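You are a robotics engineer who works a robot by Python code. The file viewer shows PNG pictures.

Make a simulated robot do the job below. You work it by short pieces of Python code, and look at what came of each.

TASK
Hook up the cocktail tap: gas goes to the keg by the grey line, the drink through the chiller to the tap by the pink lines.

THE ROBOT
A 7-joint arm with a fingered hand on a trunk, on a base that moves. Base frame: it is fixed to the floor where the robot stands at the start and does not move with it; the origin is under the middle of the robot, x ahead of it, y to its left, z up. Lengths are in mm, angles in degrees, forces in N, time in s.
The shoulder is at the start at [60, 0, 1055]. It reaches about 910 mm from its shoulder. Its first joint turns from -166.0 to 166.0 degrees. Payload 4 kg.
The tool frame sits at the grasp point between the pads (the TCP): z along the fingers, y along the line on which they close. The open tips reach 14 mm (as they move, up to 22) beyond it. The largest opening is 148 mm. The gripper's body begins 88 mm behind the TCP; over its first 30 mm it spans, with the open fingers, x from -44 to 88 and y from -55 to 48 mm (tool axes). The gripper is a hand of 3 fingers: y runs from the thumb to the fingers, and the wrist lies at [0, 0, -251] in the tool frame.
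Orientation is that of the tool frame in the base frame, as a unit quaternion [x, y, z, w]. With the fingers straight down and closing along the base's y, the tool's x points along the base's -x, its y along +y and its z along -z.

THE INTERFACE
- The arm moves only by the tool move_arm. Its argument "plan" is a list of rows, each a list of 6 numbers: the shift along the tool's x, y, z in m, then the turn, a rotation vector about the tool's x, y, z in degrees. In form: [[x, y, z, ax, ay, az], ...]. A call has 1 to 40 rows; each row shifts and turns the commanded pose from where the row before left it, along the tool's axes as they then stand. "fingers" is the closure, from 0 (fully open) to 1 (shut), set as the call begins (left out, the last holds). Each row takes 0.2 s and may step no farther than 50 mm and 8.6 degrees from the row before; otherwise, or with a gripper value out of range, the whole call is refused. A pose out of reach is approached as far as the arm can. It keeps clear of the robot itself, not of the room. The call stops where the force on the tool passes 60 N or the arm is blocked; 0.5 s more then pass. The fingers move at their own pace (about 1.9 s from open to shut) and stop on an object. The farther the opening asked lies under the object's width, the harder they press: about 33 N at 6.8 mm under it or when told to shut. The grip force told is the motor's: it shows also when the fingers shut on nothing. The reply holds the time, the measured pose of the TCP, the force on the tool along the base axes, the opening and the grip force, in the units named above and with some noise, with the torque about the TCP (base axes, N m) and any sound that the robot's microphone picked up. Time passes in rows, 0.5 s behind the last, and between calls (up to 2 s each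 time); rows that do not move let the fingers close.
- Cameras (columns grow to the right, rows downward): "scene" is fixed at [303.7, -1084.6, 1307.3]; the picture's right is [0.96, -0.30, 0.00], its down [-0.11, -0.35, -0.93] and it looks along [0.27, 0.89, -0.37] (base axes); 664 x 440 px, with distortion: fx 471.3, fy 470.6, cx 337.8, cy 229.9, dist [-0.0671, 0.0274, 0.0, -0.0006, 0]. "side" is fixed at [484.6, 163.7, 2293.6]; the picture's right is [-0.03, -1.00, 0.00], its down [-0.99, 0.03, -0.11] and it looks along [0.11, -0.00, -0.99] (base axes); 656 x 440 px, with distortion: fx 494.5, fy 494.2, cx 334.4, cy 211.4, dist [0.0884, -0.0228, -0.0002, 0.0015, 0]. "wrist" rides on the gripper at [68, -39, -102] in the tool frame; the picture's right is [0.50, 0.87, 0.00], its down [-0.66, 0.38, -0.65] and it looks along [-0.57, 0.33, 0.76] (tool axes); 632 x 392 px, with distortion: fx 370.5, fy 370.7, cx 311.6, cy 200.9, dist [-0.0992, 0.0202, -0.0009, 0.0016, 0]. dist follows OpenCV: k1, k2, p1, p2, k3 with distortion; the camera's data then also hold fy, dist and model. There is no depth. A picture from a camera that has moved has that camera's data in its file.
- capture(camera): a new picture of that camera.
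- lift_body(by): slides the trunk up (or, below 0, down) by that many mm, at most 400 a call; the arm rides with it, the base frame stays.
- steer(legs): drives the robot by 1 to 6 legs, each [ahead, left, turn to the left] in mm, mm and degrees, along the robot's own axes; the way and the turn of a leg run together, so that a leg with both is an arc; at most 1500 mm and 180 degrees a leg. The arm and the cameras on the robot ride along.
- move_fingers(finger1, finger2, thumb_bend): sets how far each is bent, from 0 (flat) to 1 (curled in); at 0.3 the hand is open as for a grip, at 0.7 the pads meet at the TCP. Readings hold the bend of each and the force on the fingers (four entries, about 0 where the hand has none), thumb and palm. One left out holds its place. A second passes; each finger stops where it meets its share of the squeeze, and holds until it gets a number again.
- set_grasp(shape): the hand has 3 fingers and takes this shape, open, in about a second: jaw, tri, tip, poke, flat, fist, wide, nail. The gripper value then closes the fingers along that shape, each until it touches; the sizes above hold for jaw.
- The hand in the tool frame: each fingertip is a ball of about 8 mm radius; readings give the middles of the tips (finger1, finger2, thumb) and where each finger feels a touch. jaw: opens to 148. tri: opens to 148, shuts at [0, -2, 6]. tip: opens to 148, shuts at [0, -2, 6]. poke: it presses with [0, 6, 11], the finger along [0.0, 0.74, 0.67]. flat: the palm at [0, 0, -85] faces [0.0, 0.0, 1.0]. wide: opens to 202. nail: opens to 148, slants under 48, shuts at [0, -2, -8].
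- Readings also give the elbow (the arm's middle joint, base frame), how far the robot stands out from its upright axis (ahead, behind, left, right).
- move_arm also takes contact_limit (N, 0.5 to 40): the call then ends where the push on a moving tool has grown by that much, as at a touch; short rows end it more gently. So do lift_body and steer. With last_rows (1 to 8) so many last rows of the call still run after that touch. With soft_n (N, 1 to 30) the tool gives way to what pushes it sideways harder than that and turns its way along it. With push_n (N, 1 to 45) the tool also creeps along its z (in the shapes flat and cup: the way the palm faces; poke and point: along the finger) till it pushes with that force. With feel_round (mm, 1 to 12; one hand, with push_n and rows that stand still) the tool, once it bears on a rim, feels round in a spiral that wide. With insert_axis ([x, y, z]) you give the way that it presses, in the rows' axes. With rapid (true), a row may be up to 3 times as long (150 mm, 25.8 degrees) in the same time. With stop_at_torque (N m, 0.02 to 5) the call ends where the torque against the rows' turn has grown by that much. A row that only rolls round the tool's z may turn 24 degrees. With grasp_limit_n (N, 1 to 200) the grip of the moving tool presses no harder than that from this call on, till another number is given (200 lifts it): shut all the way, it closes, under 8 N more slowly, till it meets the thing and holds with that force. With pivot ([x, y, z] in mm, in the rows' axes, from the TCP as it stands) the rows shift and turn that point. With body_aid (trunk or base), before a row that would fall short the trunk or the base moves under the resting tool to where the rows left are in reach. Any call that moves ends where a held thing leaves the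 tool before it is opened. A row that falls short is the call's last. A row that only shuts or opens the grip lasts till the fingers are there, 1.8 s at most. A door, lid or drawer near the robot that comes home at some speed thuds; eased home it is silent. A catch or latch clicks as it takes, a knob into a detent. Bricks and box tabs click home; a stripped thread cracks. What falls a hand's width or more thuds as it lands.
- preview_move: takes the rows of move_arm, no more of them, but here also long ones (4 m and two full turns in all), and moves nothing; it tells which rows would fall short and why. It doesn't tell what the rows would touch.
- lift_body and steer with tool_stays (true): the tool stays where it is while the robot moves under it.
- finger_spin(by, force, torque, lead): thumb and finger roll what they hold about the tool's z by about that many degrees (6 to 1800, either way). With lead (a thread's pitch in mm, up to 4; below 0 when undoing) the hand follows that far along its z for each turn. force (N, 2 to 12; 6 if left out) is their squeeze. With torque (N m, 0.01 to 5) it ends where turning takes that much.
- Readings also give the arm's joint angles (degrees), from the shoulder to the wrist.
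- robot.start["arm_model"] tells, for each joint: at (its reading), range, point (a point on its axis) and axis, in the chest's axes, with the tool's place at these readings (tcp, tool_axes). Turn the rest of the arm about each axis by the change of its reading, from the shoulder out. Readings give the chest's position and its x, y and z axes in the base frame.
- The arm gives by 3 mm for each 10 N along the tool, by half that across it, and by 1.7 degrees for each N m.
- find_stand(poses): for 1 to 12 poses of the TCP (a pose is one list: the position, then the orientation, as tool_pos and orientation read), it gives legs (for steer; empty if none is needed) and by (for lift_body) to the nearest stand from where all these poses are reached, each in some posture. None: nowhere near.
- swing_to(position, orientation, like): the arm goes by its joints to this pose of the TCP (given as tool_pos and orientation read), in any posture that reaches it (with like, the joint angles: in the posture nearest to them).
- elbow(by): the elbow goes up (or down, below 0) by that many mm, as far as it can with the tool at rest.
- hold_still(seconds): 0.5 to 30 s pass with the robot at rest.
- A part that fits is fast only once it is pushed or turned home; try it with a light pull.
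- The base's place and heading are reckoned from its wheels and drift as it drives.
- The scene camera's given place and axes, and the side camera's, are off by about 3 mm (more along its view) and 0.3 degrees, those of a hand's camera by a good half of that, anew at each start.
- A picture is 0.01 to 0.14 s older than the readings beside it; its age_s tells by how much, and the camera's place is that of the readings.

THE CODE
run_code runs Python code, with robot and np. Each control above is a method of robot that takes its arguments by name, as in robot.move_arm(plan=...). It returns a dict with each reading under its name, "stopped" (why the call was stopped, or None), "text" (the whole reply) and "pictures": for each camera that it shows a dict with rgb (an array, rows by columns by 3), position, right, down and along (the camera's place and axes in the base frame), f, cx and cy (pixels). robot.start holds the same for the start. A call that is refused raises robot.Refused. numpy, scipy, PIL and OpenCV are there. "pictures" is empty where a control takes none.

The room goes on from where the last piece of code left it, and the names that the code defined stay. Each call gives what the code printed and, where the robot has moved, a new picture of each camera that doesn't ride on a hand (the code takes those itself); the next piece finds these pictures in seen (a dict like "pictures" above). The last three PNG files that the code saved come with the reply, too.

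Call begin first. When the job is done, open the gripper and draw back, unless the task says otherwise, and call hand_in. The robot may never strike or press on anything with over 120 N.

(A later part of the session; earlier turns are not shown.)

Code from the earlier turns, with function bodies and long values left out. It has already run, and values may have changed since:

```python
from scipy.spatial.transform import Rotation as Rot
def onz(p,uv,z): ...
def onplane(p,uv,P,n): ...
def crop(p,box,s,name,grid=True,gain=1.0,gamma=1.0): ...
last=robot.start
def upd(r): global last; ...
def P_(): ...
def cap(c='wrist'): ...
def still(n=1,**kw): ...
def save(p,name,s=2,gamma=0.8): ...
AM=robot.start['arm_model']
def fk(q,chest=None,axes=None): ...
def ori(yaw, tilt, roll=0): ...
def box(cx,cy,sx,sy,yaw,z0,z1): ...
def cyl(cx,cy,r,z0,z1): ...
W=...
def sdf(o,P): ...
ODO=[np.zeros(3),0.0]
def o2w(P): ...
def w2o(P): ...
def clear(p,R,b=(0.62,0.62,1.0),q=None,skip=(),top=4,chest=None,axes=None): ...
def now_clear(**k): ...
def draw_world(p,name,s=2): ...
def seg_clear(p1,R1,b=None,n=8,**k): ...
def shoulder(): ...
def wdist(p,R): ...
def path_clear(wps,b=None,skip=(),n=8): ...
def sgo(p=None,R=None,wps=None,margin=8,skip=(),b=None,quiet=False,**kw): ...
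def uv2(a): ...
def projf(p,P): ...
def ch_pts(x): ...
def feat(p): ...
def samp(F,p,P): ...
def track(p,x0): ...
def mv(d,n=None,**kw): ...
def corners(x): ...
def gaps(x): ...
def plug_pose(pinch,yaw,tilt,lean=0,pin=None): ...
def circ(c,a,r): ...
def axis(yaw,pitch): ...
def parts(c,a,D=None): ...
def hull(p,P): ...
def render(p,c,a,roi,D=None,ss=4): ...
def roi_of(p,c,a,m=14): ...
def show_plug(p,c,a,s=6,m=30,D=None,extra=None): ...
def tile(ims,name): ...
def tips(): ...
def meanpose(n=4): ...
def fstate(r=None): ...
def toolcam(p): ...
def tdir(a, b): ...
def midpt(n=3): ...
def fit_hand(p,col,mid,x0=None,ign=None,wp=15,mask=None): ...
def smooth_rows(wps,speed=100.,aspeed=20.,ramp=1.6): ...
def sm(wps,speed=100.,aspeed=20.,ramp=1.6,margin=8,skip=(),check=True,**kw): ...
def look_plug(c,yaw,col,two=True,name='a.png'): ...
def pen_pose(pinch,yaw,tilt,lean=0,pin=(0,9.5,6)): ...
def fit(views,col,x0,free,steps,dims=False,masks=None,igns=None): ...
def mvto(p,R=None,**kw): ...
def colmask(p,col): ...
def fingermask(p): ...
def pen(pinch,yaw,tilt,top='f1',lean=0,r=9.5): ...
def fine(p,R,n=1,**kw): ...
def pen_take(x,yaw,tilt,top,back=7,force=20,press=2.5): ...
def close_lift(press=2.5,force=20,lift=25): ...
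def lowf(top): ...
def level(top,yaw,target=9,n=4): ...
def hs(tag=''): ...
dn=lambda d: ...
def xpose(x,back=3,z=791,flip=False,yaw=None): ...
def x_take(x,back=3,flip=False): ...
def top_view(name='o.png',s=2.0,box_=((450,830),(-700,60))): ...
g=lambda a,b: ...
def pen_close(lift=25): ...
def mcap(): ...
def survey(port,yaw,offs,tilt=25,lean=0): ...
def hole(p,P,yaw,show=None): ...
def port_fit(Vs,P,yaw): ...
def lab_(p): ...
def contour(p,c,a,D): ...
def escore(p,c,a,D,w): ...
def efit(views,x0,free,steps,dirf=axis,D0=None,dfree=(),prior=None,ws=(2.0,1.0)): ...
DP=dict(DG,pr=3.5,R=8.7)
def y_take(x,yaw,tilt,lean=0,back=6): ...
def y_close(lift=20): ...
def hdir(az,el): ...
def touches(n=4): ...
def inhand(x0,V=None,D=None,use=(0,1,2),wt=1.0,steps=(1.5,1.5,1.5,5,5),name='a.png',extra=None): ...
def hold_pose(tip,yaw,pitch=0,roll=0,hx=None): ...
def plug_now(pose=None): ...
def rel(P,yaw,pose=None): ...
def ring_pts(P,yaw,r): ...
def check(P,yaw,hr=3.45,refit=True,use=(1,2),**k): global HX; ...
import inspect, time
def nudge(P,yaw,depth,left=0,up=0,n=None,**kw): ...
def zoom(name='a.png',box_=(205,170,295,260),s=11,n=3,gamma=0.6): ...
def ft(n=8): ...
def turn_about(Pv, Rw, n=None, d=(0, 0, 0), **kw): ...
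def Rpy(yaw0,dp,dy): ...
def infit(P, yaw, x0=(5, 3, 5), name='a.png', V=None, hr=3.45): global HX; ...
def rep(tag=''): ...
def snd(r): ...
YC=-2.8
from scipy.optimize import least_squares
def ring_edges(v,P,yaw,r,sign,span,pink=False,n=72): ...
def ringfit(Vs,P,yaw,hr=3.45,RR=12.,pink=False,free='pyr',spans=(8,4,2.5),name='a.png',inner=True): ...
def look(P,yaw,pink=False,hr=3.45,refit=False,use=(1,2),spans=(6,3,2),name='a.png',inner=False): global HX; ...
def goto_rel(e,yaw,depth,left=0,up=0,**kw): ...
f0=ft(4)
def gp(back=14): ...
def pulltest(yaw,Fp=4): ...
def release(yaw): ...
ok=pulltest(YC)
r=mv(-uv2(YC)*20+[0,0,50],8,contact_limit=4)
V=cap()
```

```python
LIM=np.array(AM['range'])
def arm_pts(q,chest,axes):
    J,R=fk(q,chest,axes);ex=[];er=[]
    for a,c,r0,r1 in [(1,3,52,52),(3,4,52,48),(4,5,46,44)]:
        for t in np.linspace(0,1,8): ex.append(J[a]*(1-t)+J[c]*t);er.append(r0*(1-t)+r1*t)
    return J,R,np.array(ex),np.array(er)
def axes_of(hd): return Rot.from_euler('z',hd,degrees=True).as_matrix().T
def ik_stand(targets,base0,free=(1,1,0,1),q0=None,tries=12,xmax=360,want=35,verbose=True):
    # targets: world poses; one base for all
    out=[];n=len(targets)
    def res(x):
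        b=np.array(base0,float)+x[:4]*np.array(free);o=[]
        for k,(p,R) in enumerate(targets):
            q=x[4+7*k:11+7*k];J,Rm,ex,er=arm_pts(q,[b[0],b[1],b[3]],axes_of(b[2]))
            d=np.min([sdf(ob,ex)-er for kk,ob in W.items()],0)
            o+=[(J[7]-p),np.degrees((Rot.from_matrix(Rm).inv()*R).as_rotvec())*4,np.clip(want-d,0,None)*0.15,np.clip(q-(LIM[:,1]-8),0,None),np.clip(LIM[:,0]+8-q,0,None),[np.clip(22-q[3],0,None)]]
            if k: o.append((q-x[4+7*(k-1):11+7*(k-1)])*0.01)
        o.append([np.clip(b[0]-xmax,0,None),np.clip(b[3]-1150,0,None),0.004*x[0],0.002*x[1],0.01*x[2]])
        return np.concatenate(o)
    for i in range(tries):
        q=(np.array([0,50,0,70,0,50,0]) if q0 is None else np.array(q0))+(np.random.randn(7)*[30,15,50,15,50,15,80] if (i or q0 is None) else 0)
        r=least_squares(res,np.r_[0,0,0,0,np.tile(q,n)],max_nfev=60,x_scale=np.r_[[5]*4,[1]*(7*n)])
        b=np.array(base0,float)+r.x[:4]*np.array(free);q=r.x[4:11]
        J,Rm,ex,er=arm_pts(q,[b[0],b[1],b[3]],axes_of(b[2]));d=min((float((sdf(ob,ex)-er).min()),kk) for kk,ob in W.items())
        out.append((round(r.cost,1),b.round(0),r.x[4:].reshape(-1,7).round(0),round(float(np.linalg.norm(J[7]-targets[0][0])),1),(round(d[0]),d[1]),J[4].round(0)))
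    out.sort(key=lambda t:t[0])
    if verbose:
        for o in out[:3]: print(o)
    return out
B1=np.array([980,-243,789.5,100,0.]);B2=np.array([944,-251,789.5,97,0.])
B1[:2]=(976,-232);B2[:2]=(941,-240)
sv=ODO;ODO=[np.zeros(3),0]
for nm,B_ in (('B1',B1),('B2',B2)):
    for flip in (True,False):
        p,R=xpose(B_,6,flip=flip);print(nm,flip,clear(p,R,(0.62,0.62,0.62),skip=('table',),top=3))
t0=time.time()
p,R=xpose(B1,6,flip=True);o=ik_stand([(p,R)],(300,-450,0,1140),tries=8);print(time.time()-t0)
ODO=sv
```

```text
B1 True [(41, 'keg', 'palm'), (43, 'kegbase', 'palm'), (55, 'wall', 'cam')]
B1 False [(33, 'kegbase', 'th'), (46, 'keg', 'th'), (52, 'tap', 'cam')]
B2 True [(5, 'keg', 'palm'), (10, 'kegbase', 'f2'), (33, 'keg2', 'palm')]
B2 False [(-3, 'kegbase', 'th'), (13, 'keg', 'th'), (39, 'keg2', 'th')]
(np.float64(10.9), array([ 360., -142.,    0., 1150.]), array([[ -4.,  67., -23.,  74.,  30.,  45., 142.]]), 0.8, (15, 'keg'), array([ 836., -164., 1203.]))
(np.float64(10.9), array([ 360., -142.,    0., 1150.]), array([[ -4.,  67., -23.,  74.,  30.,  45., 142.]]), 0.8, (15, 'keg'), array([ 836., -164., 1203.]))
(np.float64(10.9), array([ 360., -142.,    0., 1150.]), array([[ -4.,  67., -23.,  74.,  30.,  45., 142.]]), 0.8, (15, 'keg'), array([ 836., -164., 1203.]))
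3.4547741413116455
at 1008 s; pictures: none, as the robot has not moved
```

```python
def plat_pts(b):
    a=np.radians(np.arange(0,360,15));c=np.array([b[0],b[1],b[3]-218])+uv2(b[2])*15
    return c+165*np.c_[np.cos(a),np.sin(a),0*a],np.full(len(a),53.)
def ik_stand(targets,base0,free=(1,1,0,1),q0=None,tries=12,xmax=420,want=35,verbose=3):
    out=[];n=len(targets)
    def res(x):
        b=np.array(base0,float)+x[:4]*np.array(free);o=[]
        for k,(p,R) in enumerate(targets):
            q=x[4+7*k:11+7*k];J,Rm,ex,er=arm_pts(q,[b[0],b[1],b[3]],axes_of(b[2]))
            d=np.min([sdf(ob,ex)-er for kk,ob in W.items()],0)
            o+=[(J[7]-p),np.degrees((Rot.from_matrix(Rm).inv()*R).as_rotvec())*4,np.clip(want-d,0,None)*0.15,np.clip(q-(LIM[:,1]-8),0,None),np.clip(LIM[:,0]+8-q,0,None),[np.clip(22-q[3],0,None)]]
            if k: o.append((q-x[4+7*(k-1):11+7*(k-1)])*0.01)
        pp,pr=plat_pts(b);d=np.min([sdf(ob,pp)-pr for kk,ob in W.items()],0);o.append(np.clip(45-d,0,None)*0.3)
        o.append([np.clip(b[0]-xmax,0,None),np.clip(b[3]-1150,0,None),0.004*x[0],0.002*x[1],0.01*x[2]])
        return np.concatenate(o)
    for i in range(tries):
        q=(np.array([0,50,0,70,0,50,0]) if q0 is None else np.array(q0))+(np.random.randn(7)*[30,15,50,15,50,15,80] if (i or q0 is None) else 0)
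        r=least_squares(res,np.r_[0,0,0,0,np.tile(q,n)],max_nfev=60,x_scale=np.r_[[5]*4,[1]*(7*n)])
        b=np.array(base0,float)+r.x[:4]*np.array(free);q=r.x[4:11]
        J,Rm,ex,er=arm_pts(q,[b[0],b[1],b[3]],axes_of(b[2]));d=min((float((sdf(ob,ex)-er).min()),kk) for kk,ob in W.items())
        pp,pr=plat_pts(b);dp=min((float((sdf(ob,pp)-pr).min()),kk) for kk,ob in W.items())
        out.append((round(float(r.cost),1),b.round(0),r.x[4:].reshape(-1,7).round(0),round(float(np.linalg.norm(J[7]-targets[0][0])),1),(round(d[0]),d[1]),(round(dp[0]),dp[1]),J[3].round(0)))
    out.sort(key=lambda t:t[0]);seen_=[]
    for o in out:
        if o[0] not in seen_ and len(seen_)<verbose: print(o);seen_.append(o[0])
    return out
sv=ODO;ODO=[np.zeros(3),0]
for flip in (True,False):
    p,R=xpose(B1,6,flip=flip);print(flip)
    o=ik_stand([(p,R)],(330,-350,0,1140),tries=12)
ODO=sv
```

```text
True
(6.2, array([ 420., -298.,    0., 1150.]), array([[-31.,  63., -34.,  93.,  49.,  41., 142.]]), 0.6, (19, 'keg'), (44, 'chiller'), array([ 759., -156., 1279.]))
(11.8, array([ 420., -314.,    0., 1150.]), array([[   2.,   58.,   15.,   92.,  -23.,   33., -164.]]), 0.9, (14, 'keg'), (58, 'chiller'), array([ 783., -314., 1301.]))
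(57.5, array([ 421., -458.,    0.,  867.]), array([[  14.,   76.,  103.,   75.,  -79.,  105., -126.]]), 2.0, (1, 'keg'), (44, 'table'), array([ 805., -503.,  955.]))
False
(2.3, array([ 420., -299.,    0., 1150.]), array([[-31.,  64., -35.,  90.,  49.,  42., -37.]]), 0.3, (24, 'keg'), (45, 'chiller'), array([ 761., -155., 1272.]))
(3.2, array([ 420., -299.,    0., 1150.]), array([[-13.,  58.,  -9.,  90.,  13.,  33., -13.]]), 0.7, (23, 'keg'), (45, 'chiller'), array([ 777., -235., 1300.]))
(45.9, array([ 421., -465.,    0.,  867.]), array([[ 12.,  75., 101.,  71., -79., 104.,  52.]]), 1.8, (5, 'keg'), (44, 'table'), array([ 805., -497.,  959.]))
at 1008 s; pictures: none, as the robot has not moved
```

```python
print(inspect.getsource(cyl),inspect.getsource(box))
sc=cap('scene')
c=np.array([802,-289,1000.]);n_=sc['position']-c;n_[2]=0;n_/=np.linalg.norm(n_)
for u in [(985,505),(1002,358),(998,345),(975,322),(952,305),(952,288),(833,350),(838,338),(890,305),(890,288),(823,510)]:
    X=onplane(sc,np.array(u)/2-0.25,c,n_);print(u,X,round(float(np.hypot(*(X-c)[:2])),1))
crop(sc,(395,90,520,290),5,'a.png',gamma=0.8);
```

```text
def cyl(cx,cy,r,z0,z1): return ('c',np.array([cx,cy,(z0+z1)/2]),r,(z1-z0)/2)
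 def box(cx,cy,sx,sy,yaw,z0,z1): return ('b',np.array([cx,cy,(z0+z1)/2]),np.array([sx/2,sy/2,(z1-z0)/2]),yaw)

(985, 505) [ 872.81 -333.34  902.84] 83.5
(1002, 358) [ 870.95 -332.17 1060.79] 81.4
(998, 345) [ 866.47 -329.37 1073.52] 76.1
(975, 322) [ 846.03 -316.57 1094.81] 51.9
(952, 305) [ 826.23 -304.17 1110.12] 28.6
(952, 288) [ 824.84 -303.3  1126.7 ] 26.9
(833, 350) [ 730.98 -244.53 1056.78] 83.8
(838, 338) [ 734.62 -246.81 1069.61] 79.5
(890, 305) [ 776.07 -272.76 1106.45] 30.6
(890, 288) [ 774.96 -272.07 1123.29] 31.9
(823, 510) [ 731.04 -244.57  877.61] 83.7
at 1008 s; pictures: a.png
```

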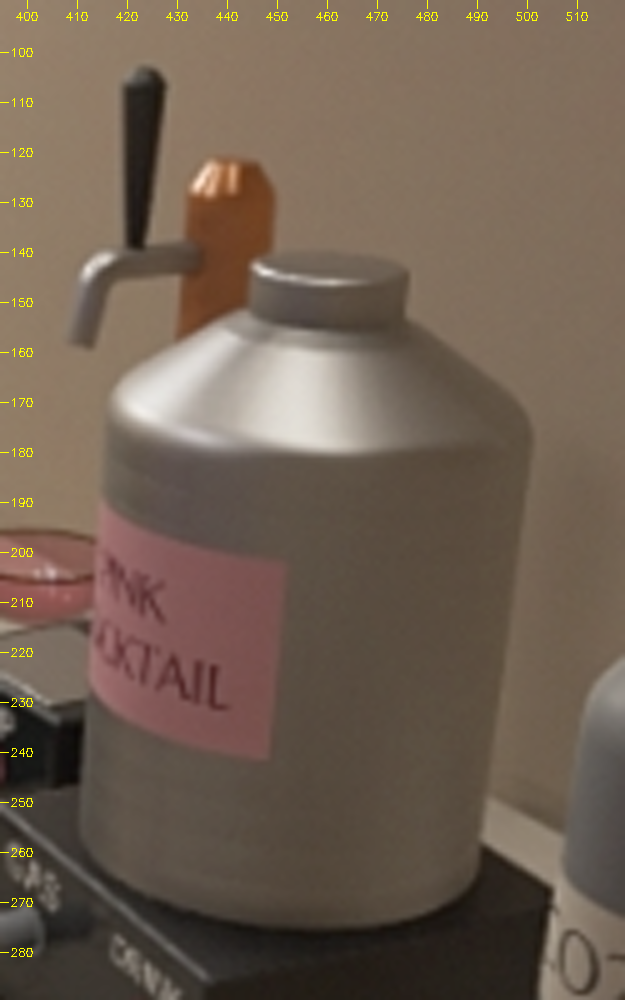

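```python
W['keg']=cyl(802,-289,84,872,1067);W['keg2']=cyl(802,-289,70,872,1082);W['keg3']=cyl(802,-289,52,872,1097);W['kegcap']=cyl(802,-289,31,872,1128)
sv=ODO;ODO=[np.zeros(3),0]
for flip in (False,True):
  for xm in (370,410):
    p,R=xpose(B1,6,flip=flip);print(flip,xm)
    o=ik_stand([(p,R)],(330,-320,0,1140),tries=8,xmax=xm,want=45,verbose=2)
ODO=sv
```

```text
False 370
(8.4, array([ 370., -272.,    0., 1150.]), array([[-23.,  68., -33.,  77.,  43.,  48., -32.]]), 0.8, (27, 'keg'), (43, 'chiller'), array([ 736., -162., 1246.]))
(133.7, array([ 371., -162.,    0.,  867.]), array([[-15.,  43., -39.,  69.,  26.,  76., -33.]]), 2.6, (-3, 'keg'), (44, 'table'), array([ 680., -121., 1093.]))
False 410
(2.5, array([ 410., -296.,    0., 1150.]), array([[-25.,  62., -26.,  88.,  38.,  39., -30.]]), 0.4, (35, 'keg'), (45, 'chiller'), array([ 761., -181., 1279.]))
(101.4, array([ 411., -160.,    0.,  867.]), array([[-14.,  34., -33.,  81.,  19.,  70., -31.]]), 2.4, (1, 'keg'), (44, 'table'), array([ 685., -129., 1128.]))
True 370
(15.0, array([ 370., -272.,    0., 1150.]), array([[-24.,  67., -33.,  80.,  43.,  46., 147.]]), 1.1, (24, 'keg'), (43, 'chiller'), array([ 733., -160., 1253.]))
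(44.7, array([ 371., -274.,    0., 1151.]), array([[  7.,  63.,  16.,  80., 157., -41.,   9.]]), 2.1, (16, 'kegcap'), (44, 'chiller'), array([ 746., -300., 1272.]))
True 410
(6.9, array([ 410., -296.,    0., 1150.]), array([[-25.,  61., -26.,  90.,  39.,  38., 149.]]), 0.7, (28, 'keg'), (44, 'chiller'), array([ 758., -180., 1285.]))
(7.0, array([ 410., -296.,    0., 1150.]), array([[-26.,  61., -27.,  90.,  40.,  39., 148.]]), 0.8, (28, 'keg'), (44, 'chiller'), array([ 758., -176., 1284.]))
at 1008 s; pictures: none, as the robot has not moved
```

```python
DIM=dict(DP)
r=upd(robot.lift_body(by=86));print(last['chest position'],last['trunk travel left (down, up)'])
wps=[([470,-480,1260],ori(100,0,0)),([480,-400,1270],ori(20,0,0)),([490,-330,1270],ori(-65,0,0))]
sgo(wps=wps,fingers=0.74)
print(last['elbow'],last['chest position'])
```

```text
[24.5, -368.2, 1147.8] [-583.0, 7.0]
at [ 489.8 -329.3 1271.6] q [-9.4, 8.1, -5.5, 80.4, 0.9, 91.5, 159.4] F [0.0, 0.2, 0.2] path [(214, 'co2', 'f2', 0.12), (273, 'keg', 'thtip', 3.0)] now [(272, 'keg', 'thtip'), (272, 'keg2', 'thtip')]
[166.5, -356.7, 1477.2] [24.5, -368.1, 1147.7]
at 1017 s; pictures: scene, side
```

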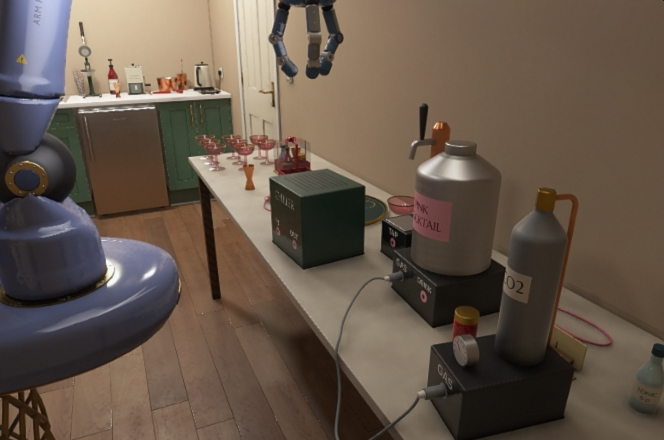

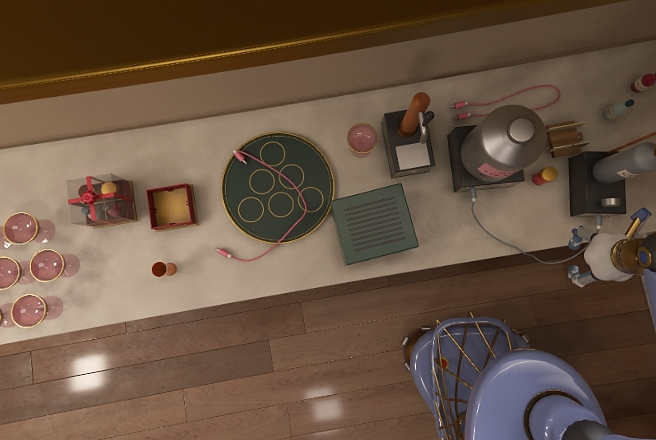

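```python
sc=cap('scene');sd=cap('side')
tile([crop(sc,(0,230,200,440),4,None,gamma=0.7),crop(sd,(390,280,640,440),4,None,gamma=0.7)],'a.png')
for u in [(45,438),(30,400),(10,400)]:
    for y in (-368,-450,-520): print(u,y,onplane(sc,u,np.array([0,y,0.]),np.array([0,1.,0])))
tile([crop(robot.start['pictures']['scene'],(0,0,664,440),1.5,None,gamma=0.7),crop(robot.start['pictures']['side'],(0,0,664,440),1.5,None,gamma=0.7)],'b.png')
```

```text
(45, 438) -368 [   0.59 -368.    684.66]
(45, 438) -450 [  35.29 -450.    755.9 ]
(45, 438) -520 [  64.9  -520.    816.73]
(30, 400) -368 [  -3.14 -368.    768.58]
(30, 400) -450 [  31.98 -450.    830.22]
(30, 400) -520 [  61.97 -520.    882.85]
(10, 400) -368 [ -31.04 -368.    775.33]
(10, 400) -450 [   7.28 -450.    836.2 ]
(10, 400) -520 [  39.99 -520.    888.17]
at 1017 s; pictures: a.png, b.png
```

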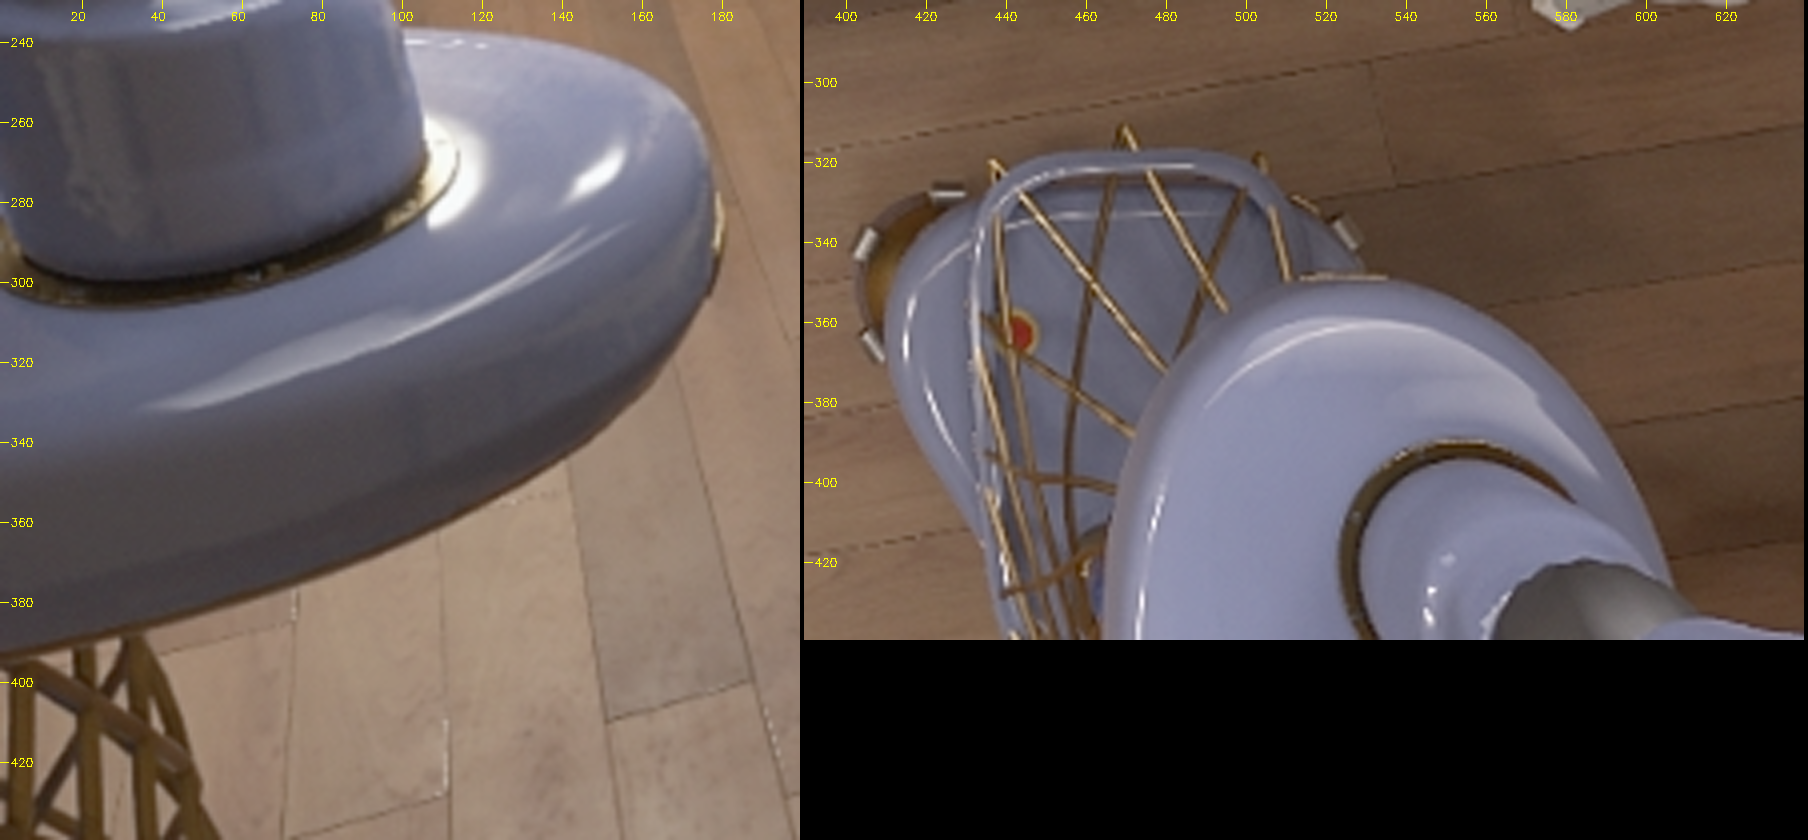

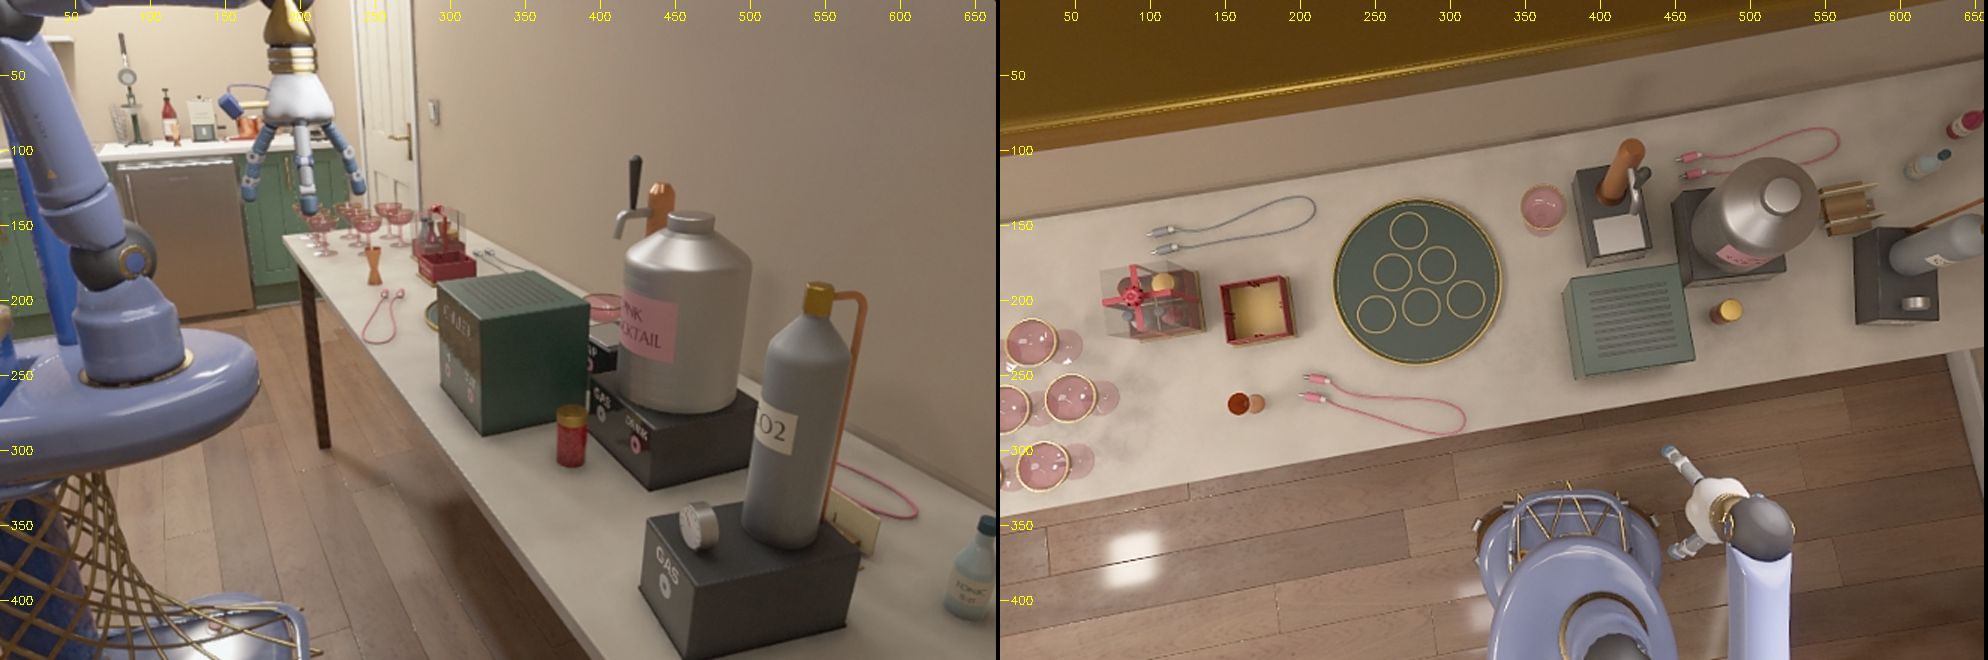

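```python
r=upd(robot.steer(legs=[[130,72,0],[130,0,0]]));print(r['stopped'],r['robot x, y, heading'],P_(),now_clear())
V=cap();save(V,'a.png',1.5)
```

```text
None [288.4, -289.6, 0.6] [ 748.  -253.  1271.9] [(131, 'kegcap', 'f1tip'), (161, 'keg3', 'f1tip'), (174, 'spout', 'thtip'), (176, 'keg2', 'f1tip')]
at 1020 s; pictures: scene, side, a.png
```

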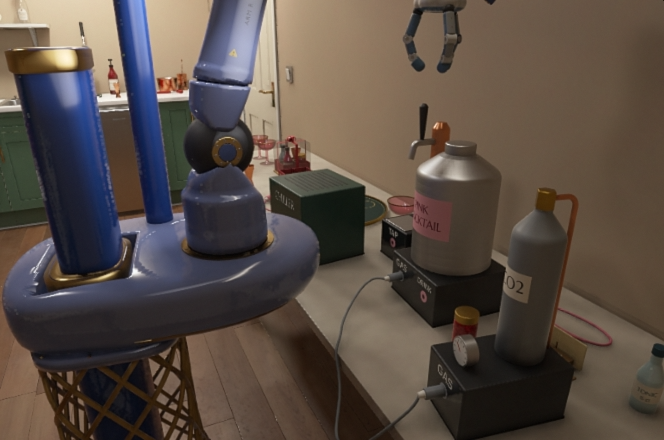

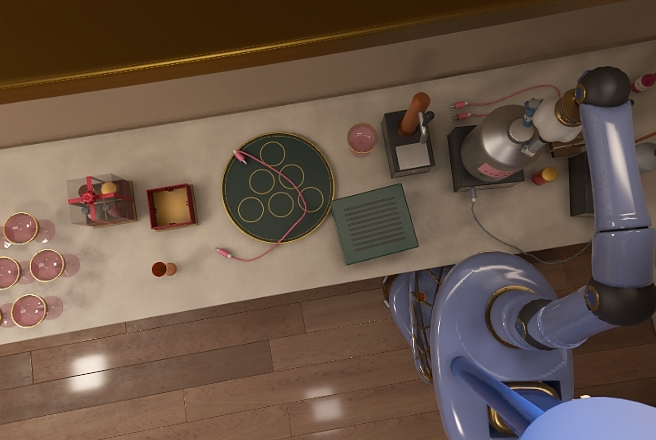

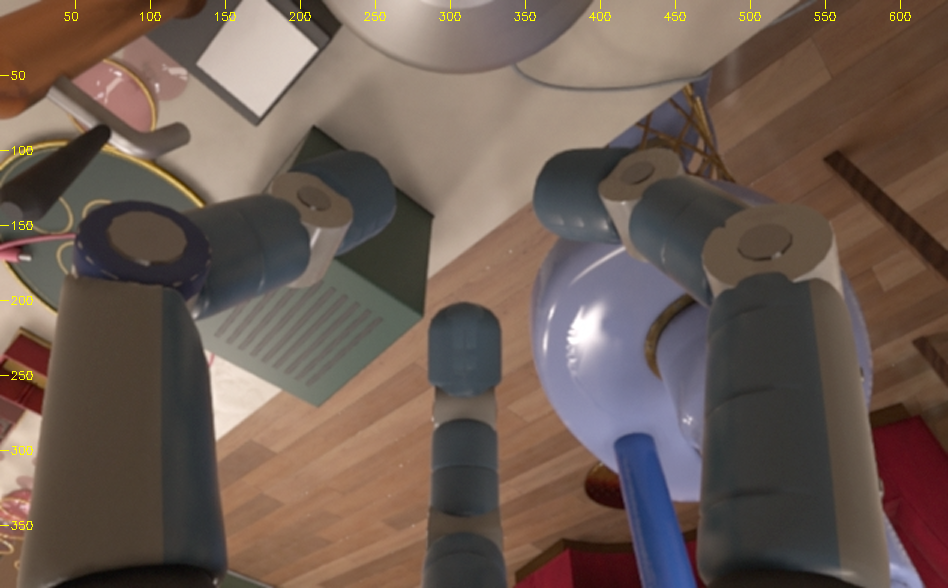

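```python
r=upd(robot.steer(legs=[[108,-4,0]]));print(r['stopped'],r['robot x, y, heading'],P_(),now_clear())
sgo([950,-230,1200],ori(-68,0,0),step=25)
print(last['elbow'],last['chest position'])
V=mcap(); save(V,'a.png',2)
```

```text
None [392.3, -291.6, 0.5] [ 854.1 -255.8 1271.7] [(132, 'kegcap', 'f1tip'), (149, 'wall', 'cam'), (161, 'keg3', 'f1tip'), (176, 'keg2', 'f1tip')]
at [ 950.7 -228.8 1199.1] q [-10.4, 25.6, -5.6, 68.4, 2.2, 86.2, 163.7] F [-0.8, 0.4, -0.1] path [(54, 'wall', 'cam', 1.0), (118, 'kegcap', 'f2tip', 0.5)] now [(53, 'wall', 'cam'), (131, 'keg2', 'f2tip')]
[628.4, -262.9, 1438.6] [392.0, -294.1, 1147.2]
at 1024 s; pictures: scene, side, a.png
```

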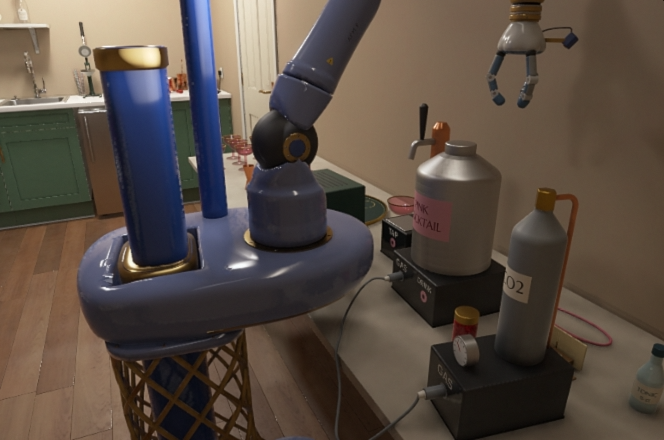

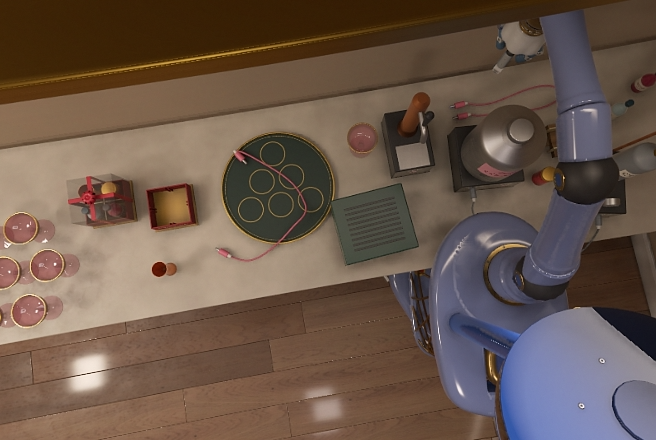

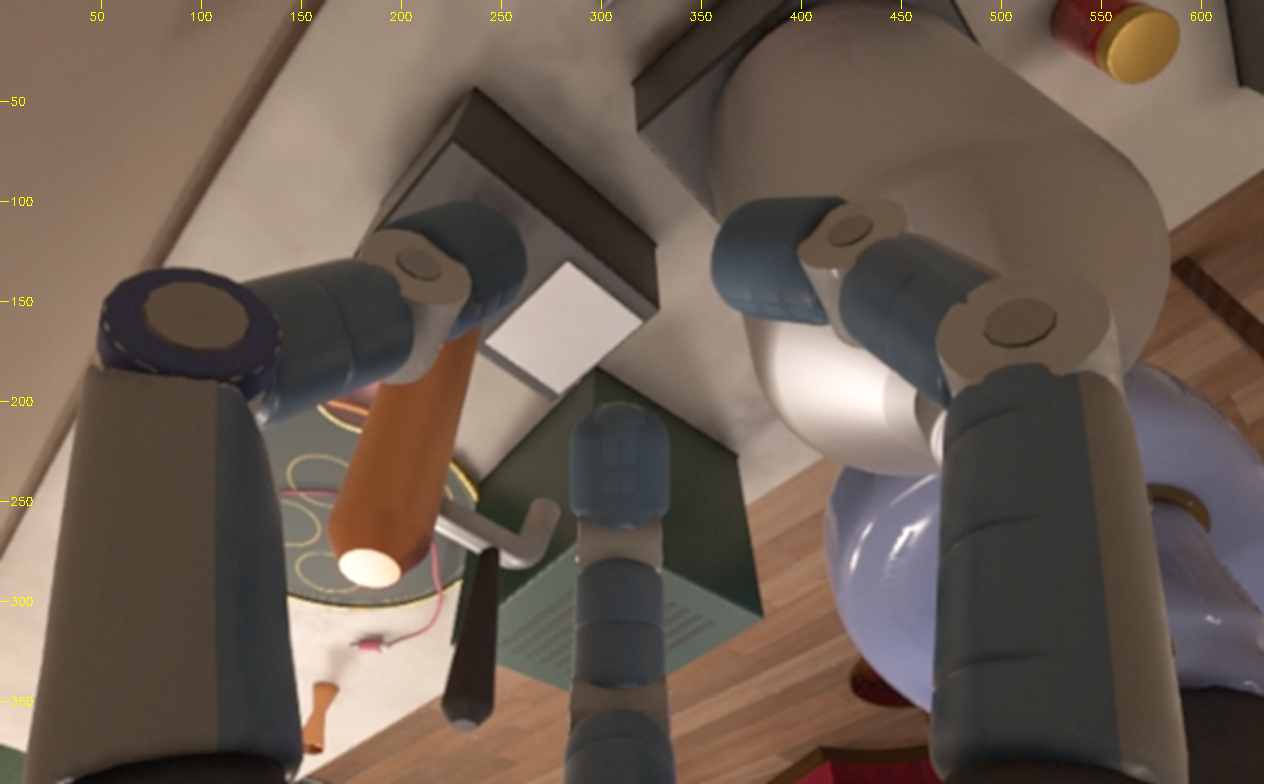

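```python
def bcorner(k,a,b,top):
    o=W[k];return o[1]+Rot.from_euler('z',o[3],degrees=True).apply(np.array([a,b,1 if top else -1])*o[2])
obs=[(('tap',1,-1,0),(475,87),781),(('tap',1,-1,1),(455,141),875),(('tap',-1,-1,1),(659,308),875),(('tap',-1,-1,0),(656,246),781),(('kegbase',1,1,1),(637,129),869),(('kegbase',1,1,0),(631,86),781),(('chiller',-1,-1,1),(763,617),970),(('chiller',-1,-1,0),(737,456),781),(('chiller',1,-1,0),(597,366),781)]
ds=[]
for k,u,z in obs:
    X=onz(V,np.array(u)/2-0.25,z);d=(bcorner(*k)-X)[:2];ds.append(d);print(k,X,d)
print(np.median(ds,0))
ODO[0]=np.r_[np.median(ds,0),0]
draw_world(V,'a.png')
```

```text
('tap', 1, -1, 0) [947.02 -98.   781.  ] [ 1.43 -8.35]
('tap', 1, -1, 1) [943.59 -98.46 875.  ] [ 4.86 -7.89]
('tap', -1, -1, 1) [ 773.54 -123.35  875.  ] [ 0.7 -8.1]
('tap', -1, -1, 0) [ 769.69 -122.41  781.  ] [ 4.55 -9.04]
('kegbase', 1, 1, 1) [ 880.36 -185.86  869.  ] [ 4.39 -8.05]
('kegbase', 1, 1, 0) [ 880.35 -182.69  781.  ] [  4.4  -11.22]
('chiller', -1, -1, 1) [537.9  -49.69 970.  ] [-3.7  -9.75]
('chiller', -1, -1, 0) [532.39 -47.68 781.  ] [  1.82 -11.76]
('chiller', 1, -1, 0) [705.7 -10.  781. ] [  1.19 -10.62]
[ 1.82 -9.04]
at 1024 s; pictures: a.png
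```

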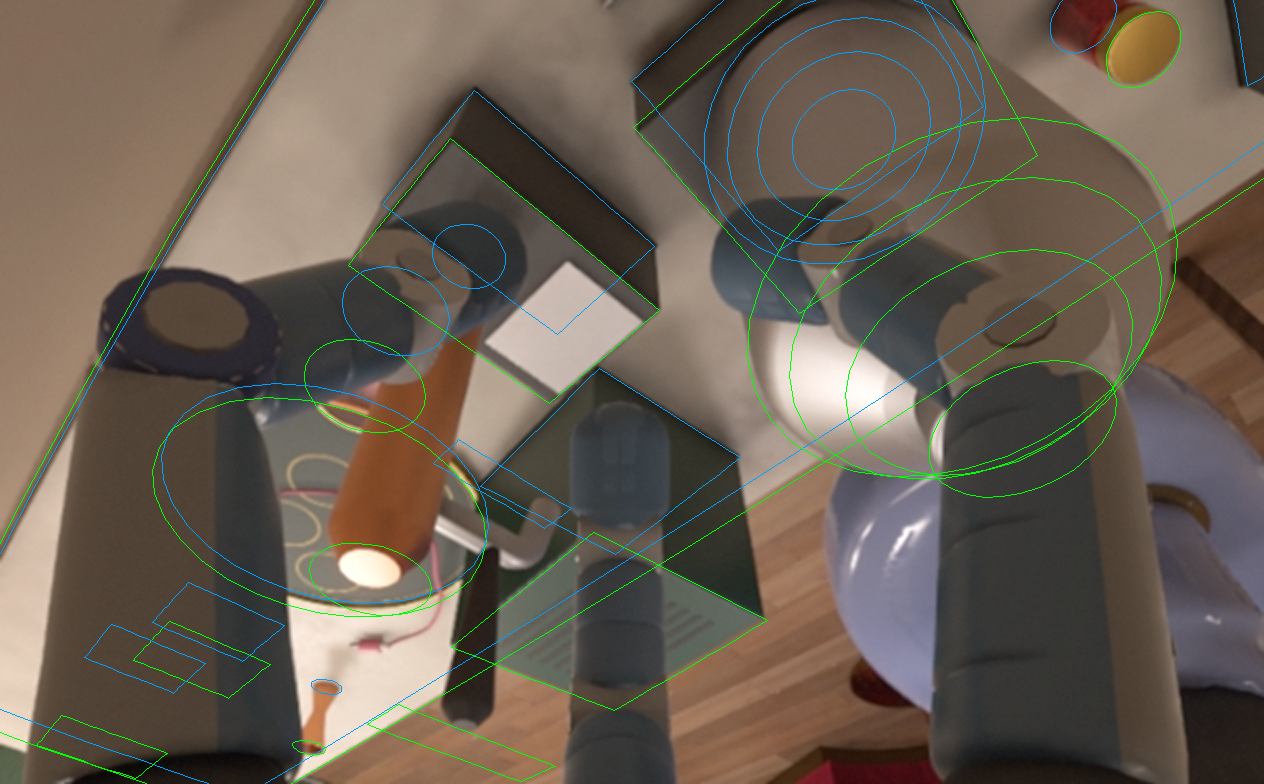

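```python
xb=np.r_[w2o(B1[:3]),100,0]
p,R=xpose(xb,6,flip=True,yaw=112);print(p)
for z in (1120,1040,970,910):
    sgo([p[0],p[1]-(z-850)*0.08,z],R,step=20,quiet=True,contact_limit=8) 
    c=now_clear(skip=('table',));print(z,last['joint angles'],last['elbow'],last['chest position'][2],c)
    if c[0][0]<25 or last['stopped']: break
V=mcap();save(V,'a.png',2)
```

```text
[ 970.59 -230.74  797.  ]
1120 [-8.0, 29.9, -6.5, 75.6, 3.6, 74.7, 160.4] [649.3, -267.2, 1422.9] 1147.7 [(43, 'wall', 'cam'), (78, 'keg', 'f2tip'), (84, 'keg2', 'f2tip'), (96, 'keg3', 'f2')]
1040 [-8.7, 34.0, -6.7, 83.6, 4.4, 62.6, 160.2] [667.8, -262.4, 1407.9] 1147.8 [(41, 'wall', 'cam'), (53, 'keg', 'f2'), (65, 'keg2', 'f2'), (83, 'keg3', 'f2')]
970 [-8.8, 39.2, -5.1, 87.6, 3.9, 53.5, 160.7] [689.8, -255.4, 1387.2] 1147.6 [(40, 'wall', 'cam'), (43, 'keg', 'palm'), (57, 'keg2', 'palm'), (75, 'keg3', 'palm')]
910 [-9.4, 45.1, -5.3, 89.2, 5.1, 46.2, 160.7] [710.9, -248.6, 1361.1] 1147.6 [(42, 'wall', 'cam'), (43, 'keg', 'palm'), (57, 'keg2', 'palm'), (64, 'kegbase', 'f2tip')]
at 1038 s; pictures: scene, side, a.png
```

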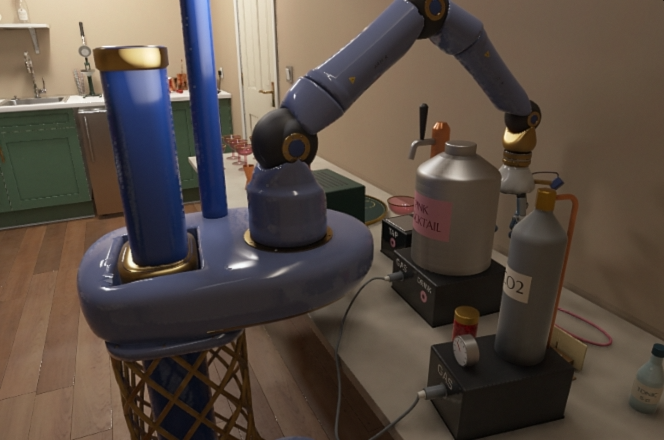

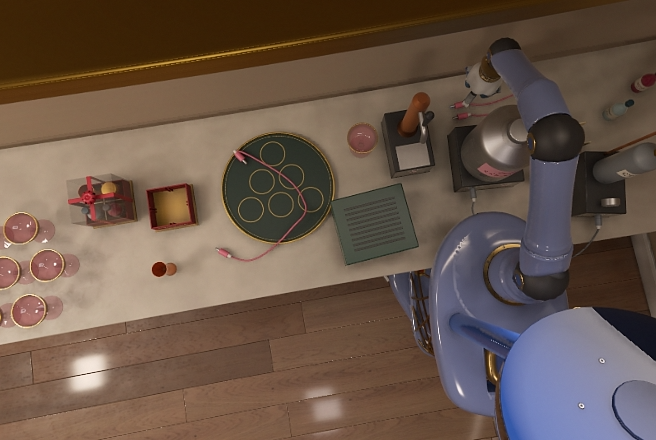

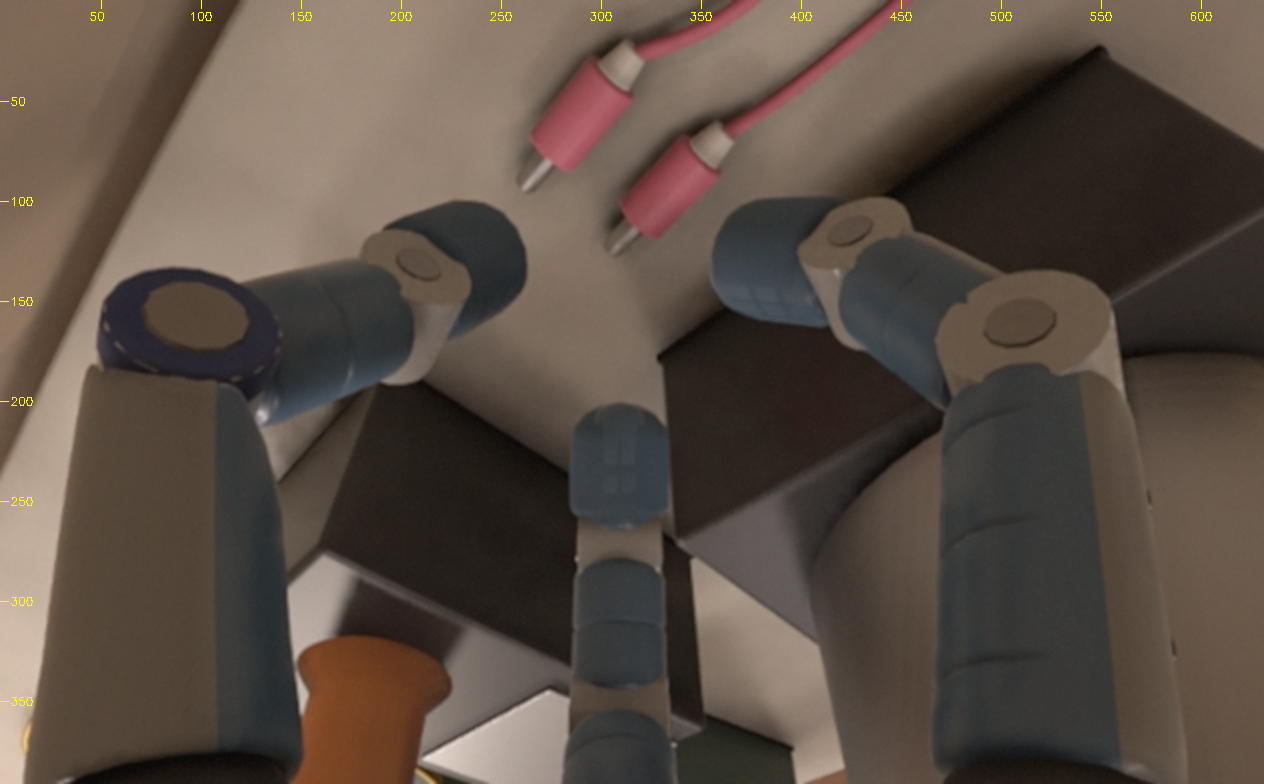

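```python
Vs=[V]
sgo([p[0],p[1],850],R,step=20,quiet=True,contact_limit=8,fingers=0.77)
print(last['joint angles'],now_clear(skip=('table',)))
Vs.append(mcap())
c0=onz(V,np.array([583,113])/2,789.5);c2=onz(V,np.array([671,186])/2,789.5)
xb,_,s=efit(Vs,np.r_[c0,100,0],[0,1,3],(3,3,5));print(xb,s)
xb2,_,s=efit(Vs[:1],np.r_[c2,100,0],[0,1,3],(3,3,5));print(xb2,s)
tile([show_plug(v,xb[:3],axis(*xb[3:5]),5,30) for v in Vs],'a.png')
```

```text
[-11.0, 52.4, -7.1, 88.1, 8.6, 40.3, 158.7] [(40, 'wall', 'cam'), (41, 'kegbase', 'f2'), (45, 'keg', 'palm'), (53, 'keg2', 'fore')]
[ 975.65 -224.28  789.5   100.07    0.  ] 342.4
[ 940.06 -231.49  789.5    99.6     0.  ] 181.7
at 1042 s; pictures: scene, side, a.png
```

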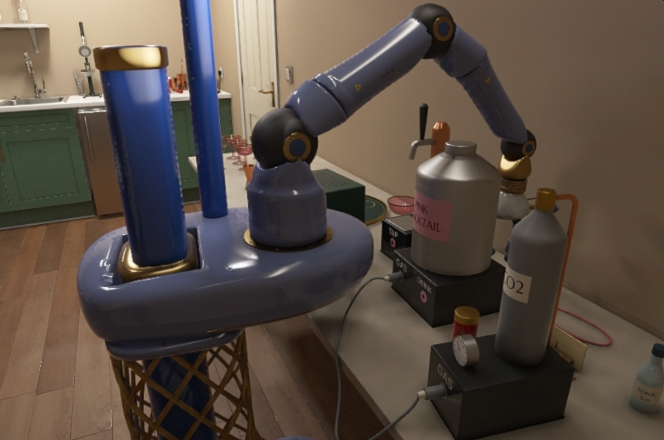

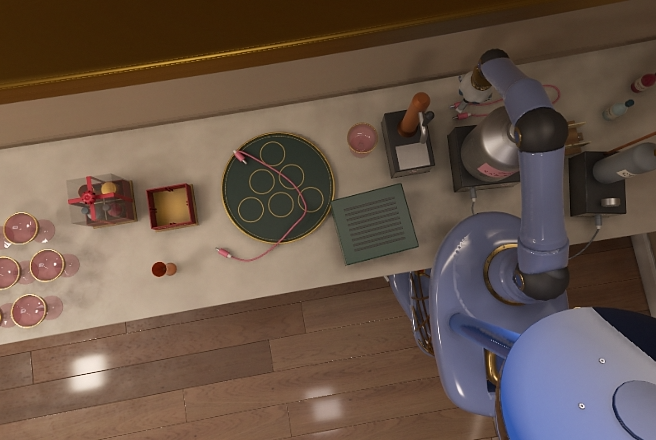

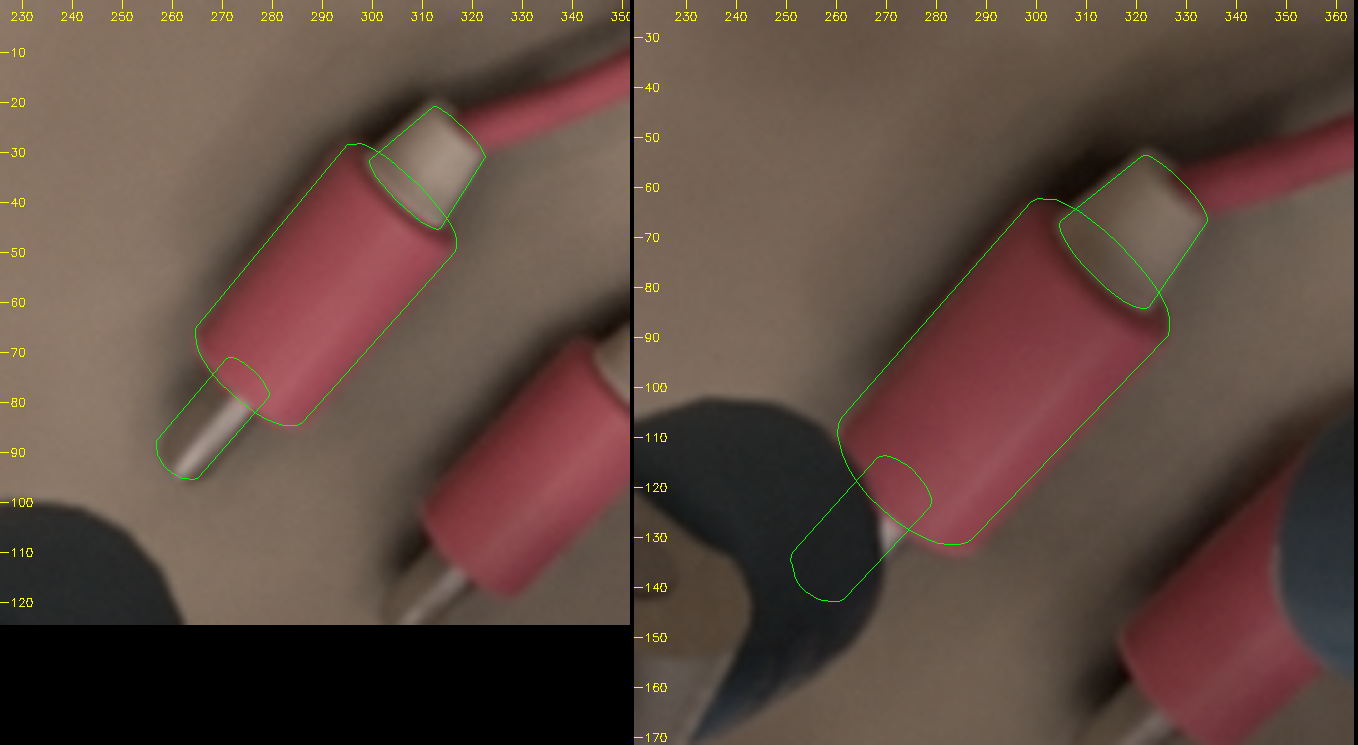

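```python
def x_take(x,back=3,flip=False,yaw=None,lift=25):
    p,R=xpose(x,back,flip=flip,yaw=yaw)
    fine(p+[0,0,18],R,2,contact_limit=5);print(last['joint angles'],now_clear(skip=('table',)))
    r=mv([0,0,-26],17,contact_limit=4);print('touch',tips(),r.get('touch'),P_()-p,now_clear(skip=('table',)))
    Va=cap()
    if tips()[:,2].min()>793: save(Va,'a.png');print('stopped high');return False
    r=still(10,fingers=1.0,grasp_limit_n=20);hs('shut');still(5);hs('wait');Vb=cap()
    r=mv([0,0,lift],8);print(r['stopped']);still(3);hs('up');Vc=cap()
    tile([crop(v,(200,50,420,260),2.5,None) for v in (Va,Vb,Vc)],'a.png');return True
if x_take(xb,3.5,True,106):
    HX=inhand(np.array([-10,-7,7,189,0.]),name='b.png',use=(1,2),steps=(3,1.5,1.5,5,5))
```

```text
[-15.0, 57.3, -12.7, 86.9, 17.6, 37.7, 158.5] [(33, 'keg', 'fore'), (35, 'keg2', 'fore'), (40, 'kegbase', 'f2'), (41, 'keg3', 'fore')]
touch [[ 968.1  -252.25  788.83]
 [ 954.75 -211.46  788.76]
 [ 997.78 -221.51  788.71]] [None, None, [-0.6, -27.6, 14.6]] [ 2.04  0.41 -2.3 ] [(23, 'keg', 'fore'), (28, 'keg2', 'fore'), (34, 'keg3', 'fore'), (36, 'kegcap', 'fore')]
shut [[5.2, 6.4, 1.0], [-6.6, 6.6, 0.0], [-0.1, -17.2, 4.3]] [0.0, 16.9, 16.9] [None, [-2.6, 3.3, 1.6], [-1.0, -15.1, 4.6]] [0.02, 0.0, 0.92] 19.9 20.5 None
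wait [[3.0, 1.2, -1.2], [-2.6, 7.2, -0.4], [0.3, -15.4, 4.5]] [0.0, 13.9, 15.8] [None, [-1.4, 3.3, 0.2], [-0.1, -15.1, 2.7]] [-0.1, -0.17, 0.17] 20.2 19.3 None
None
up [[3.0, 1.2, -1.2], [-2.6, 7.2, -0.4], [0.3, -15.4, 4.5]] [0.0, 13.8, 15.7] [None, [-2.7, 3.5, 0.1], [0.0, -14.8, 2.8]] [-0.02, -0.13, 0.31] 20.0 19.3 None
in hand [ -6.14  -6.13  -0.18 196.43   7.69] score 97.0 tip [-34.94 -14.62   3.87] touch s,r [None, (-6.4, 7.7), (-3.3, 10.9)]
at 1058 s; pictures: scene, side, a.png, b.png
```

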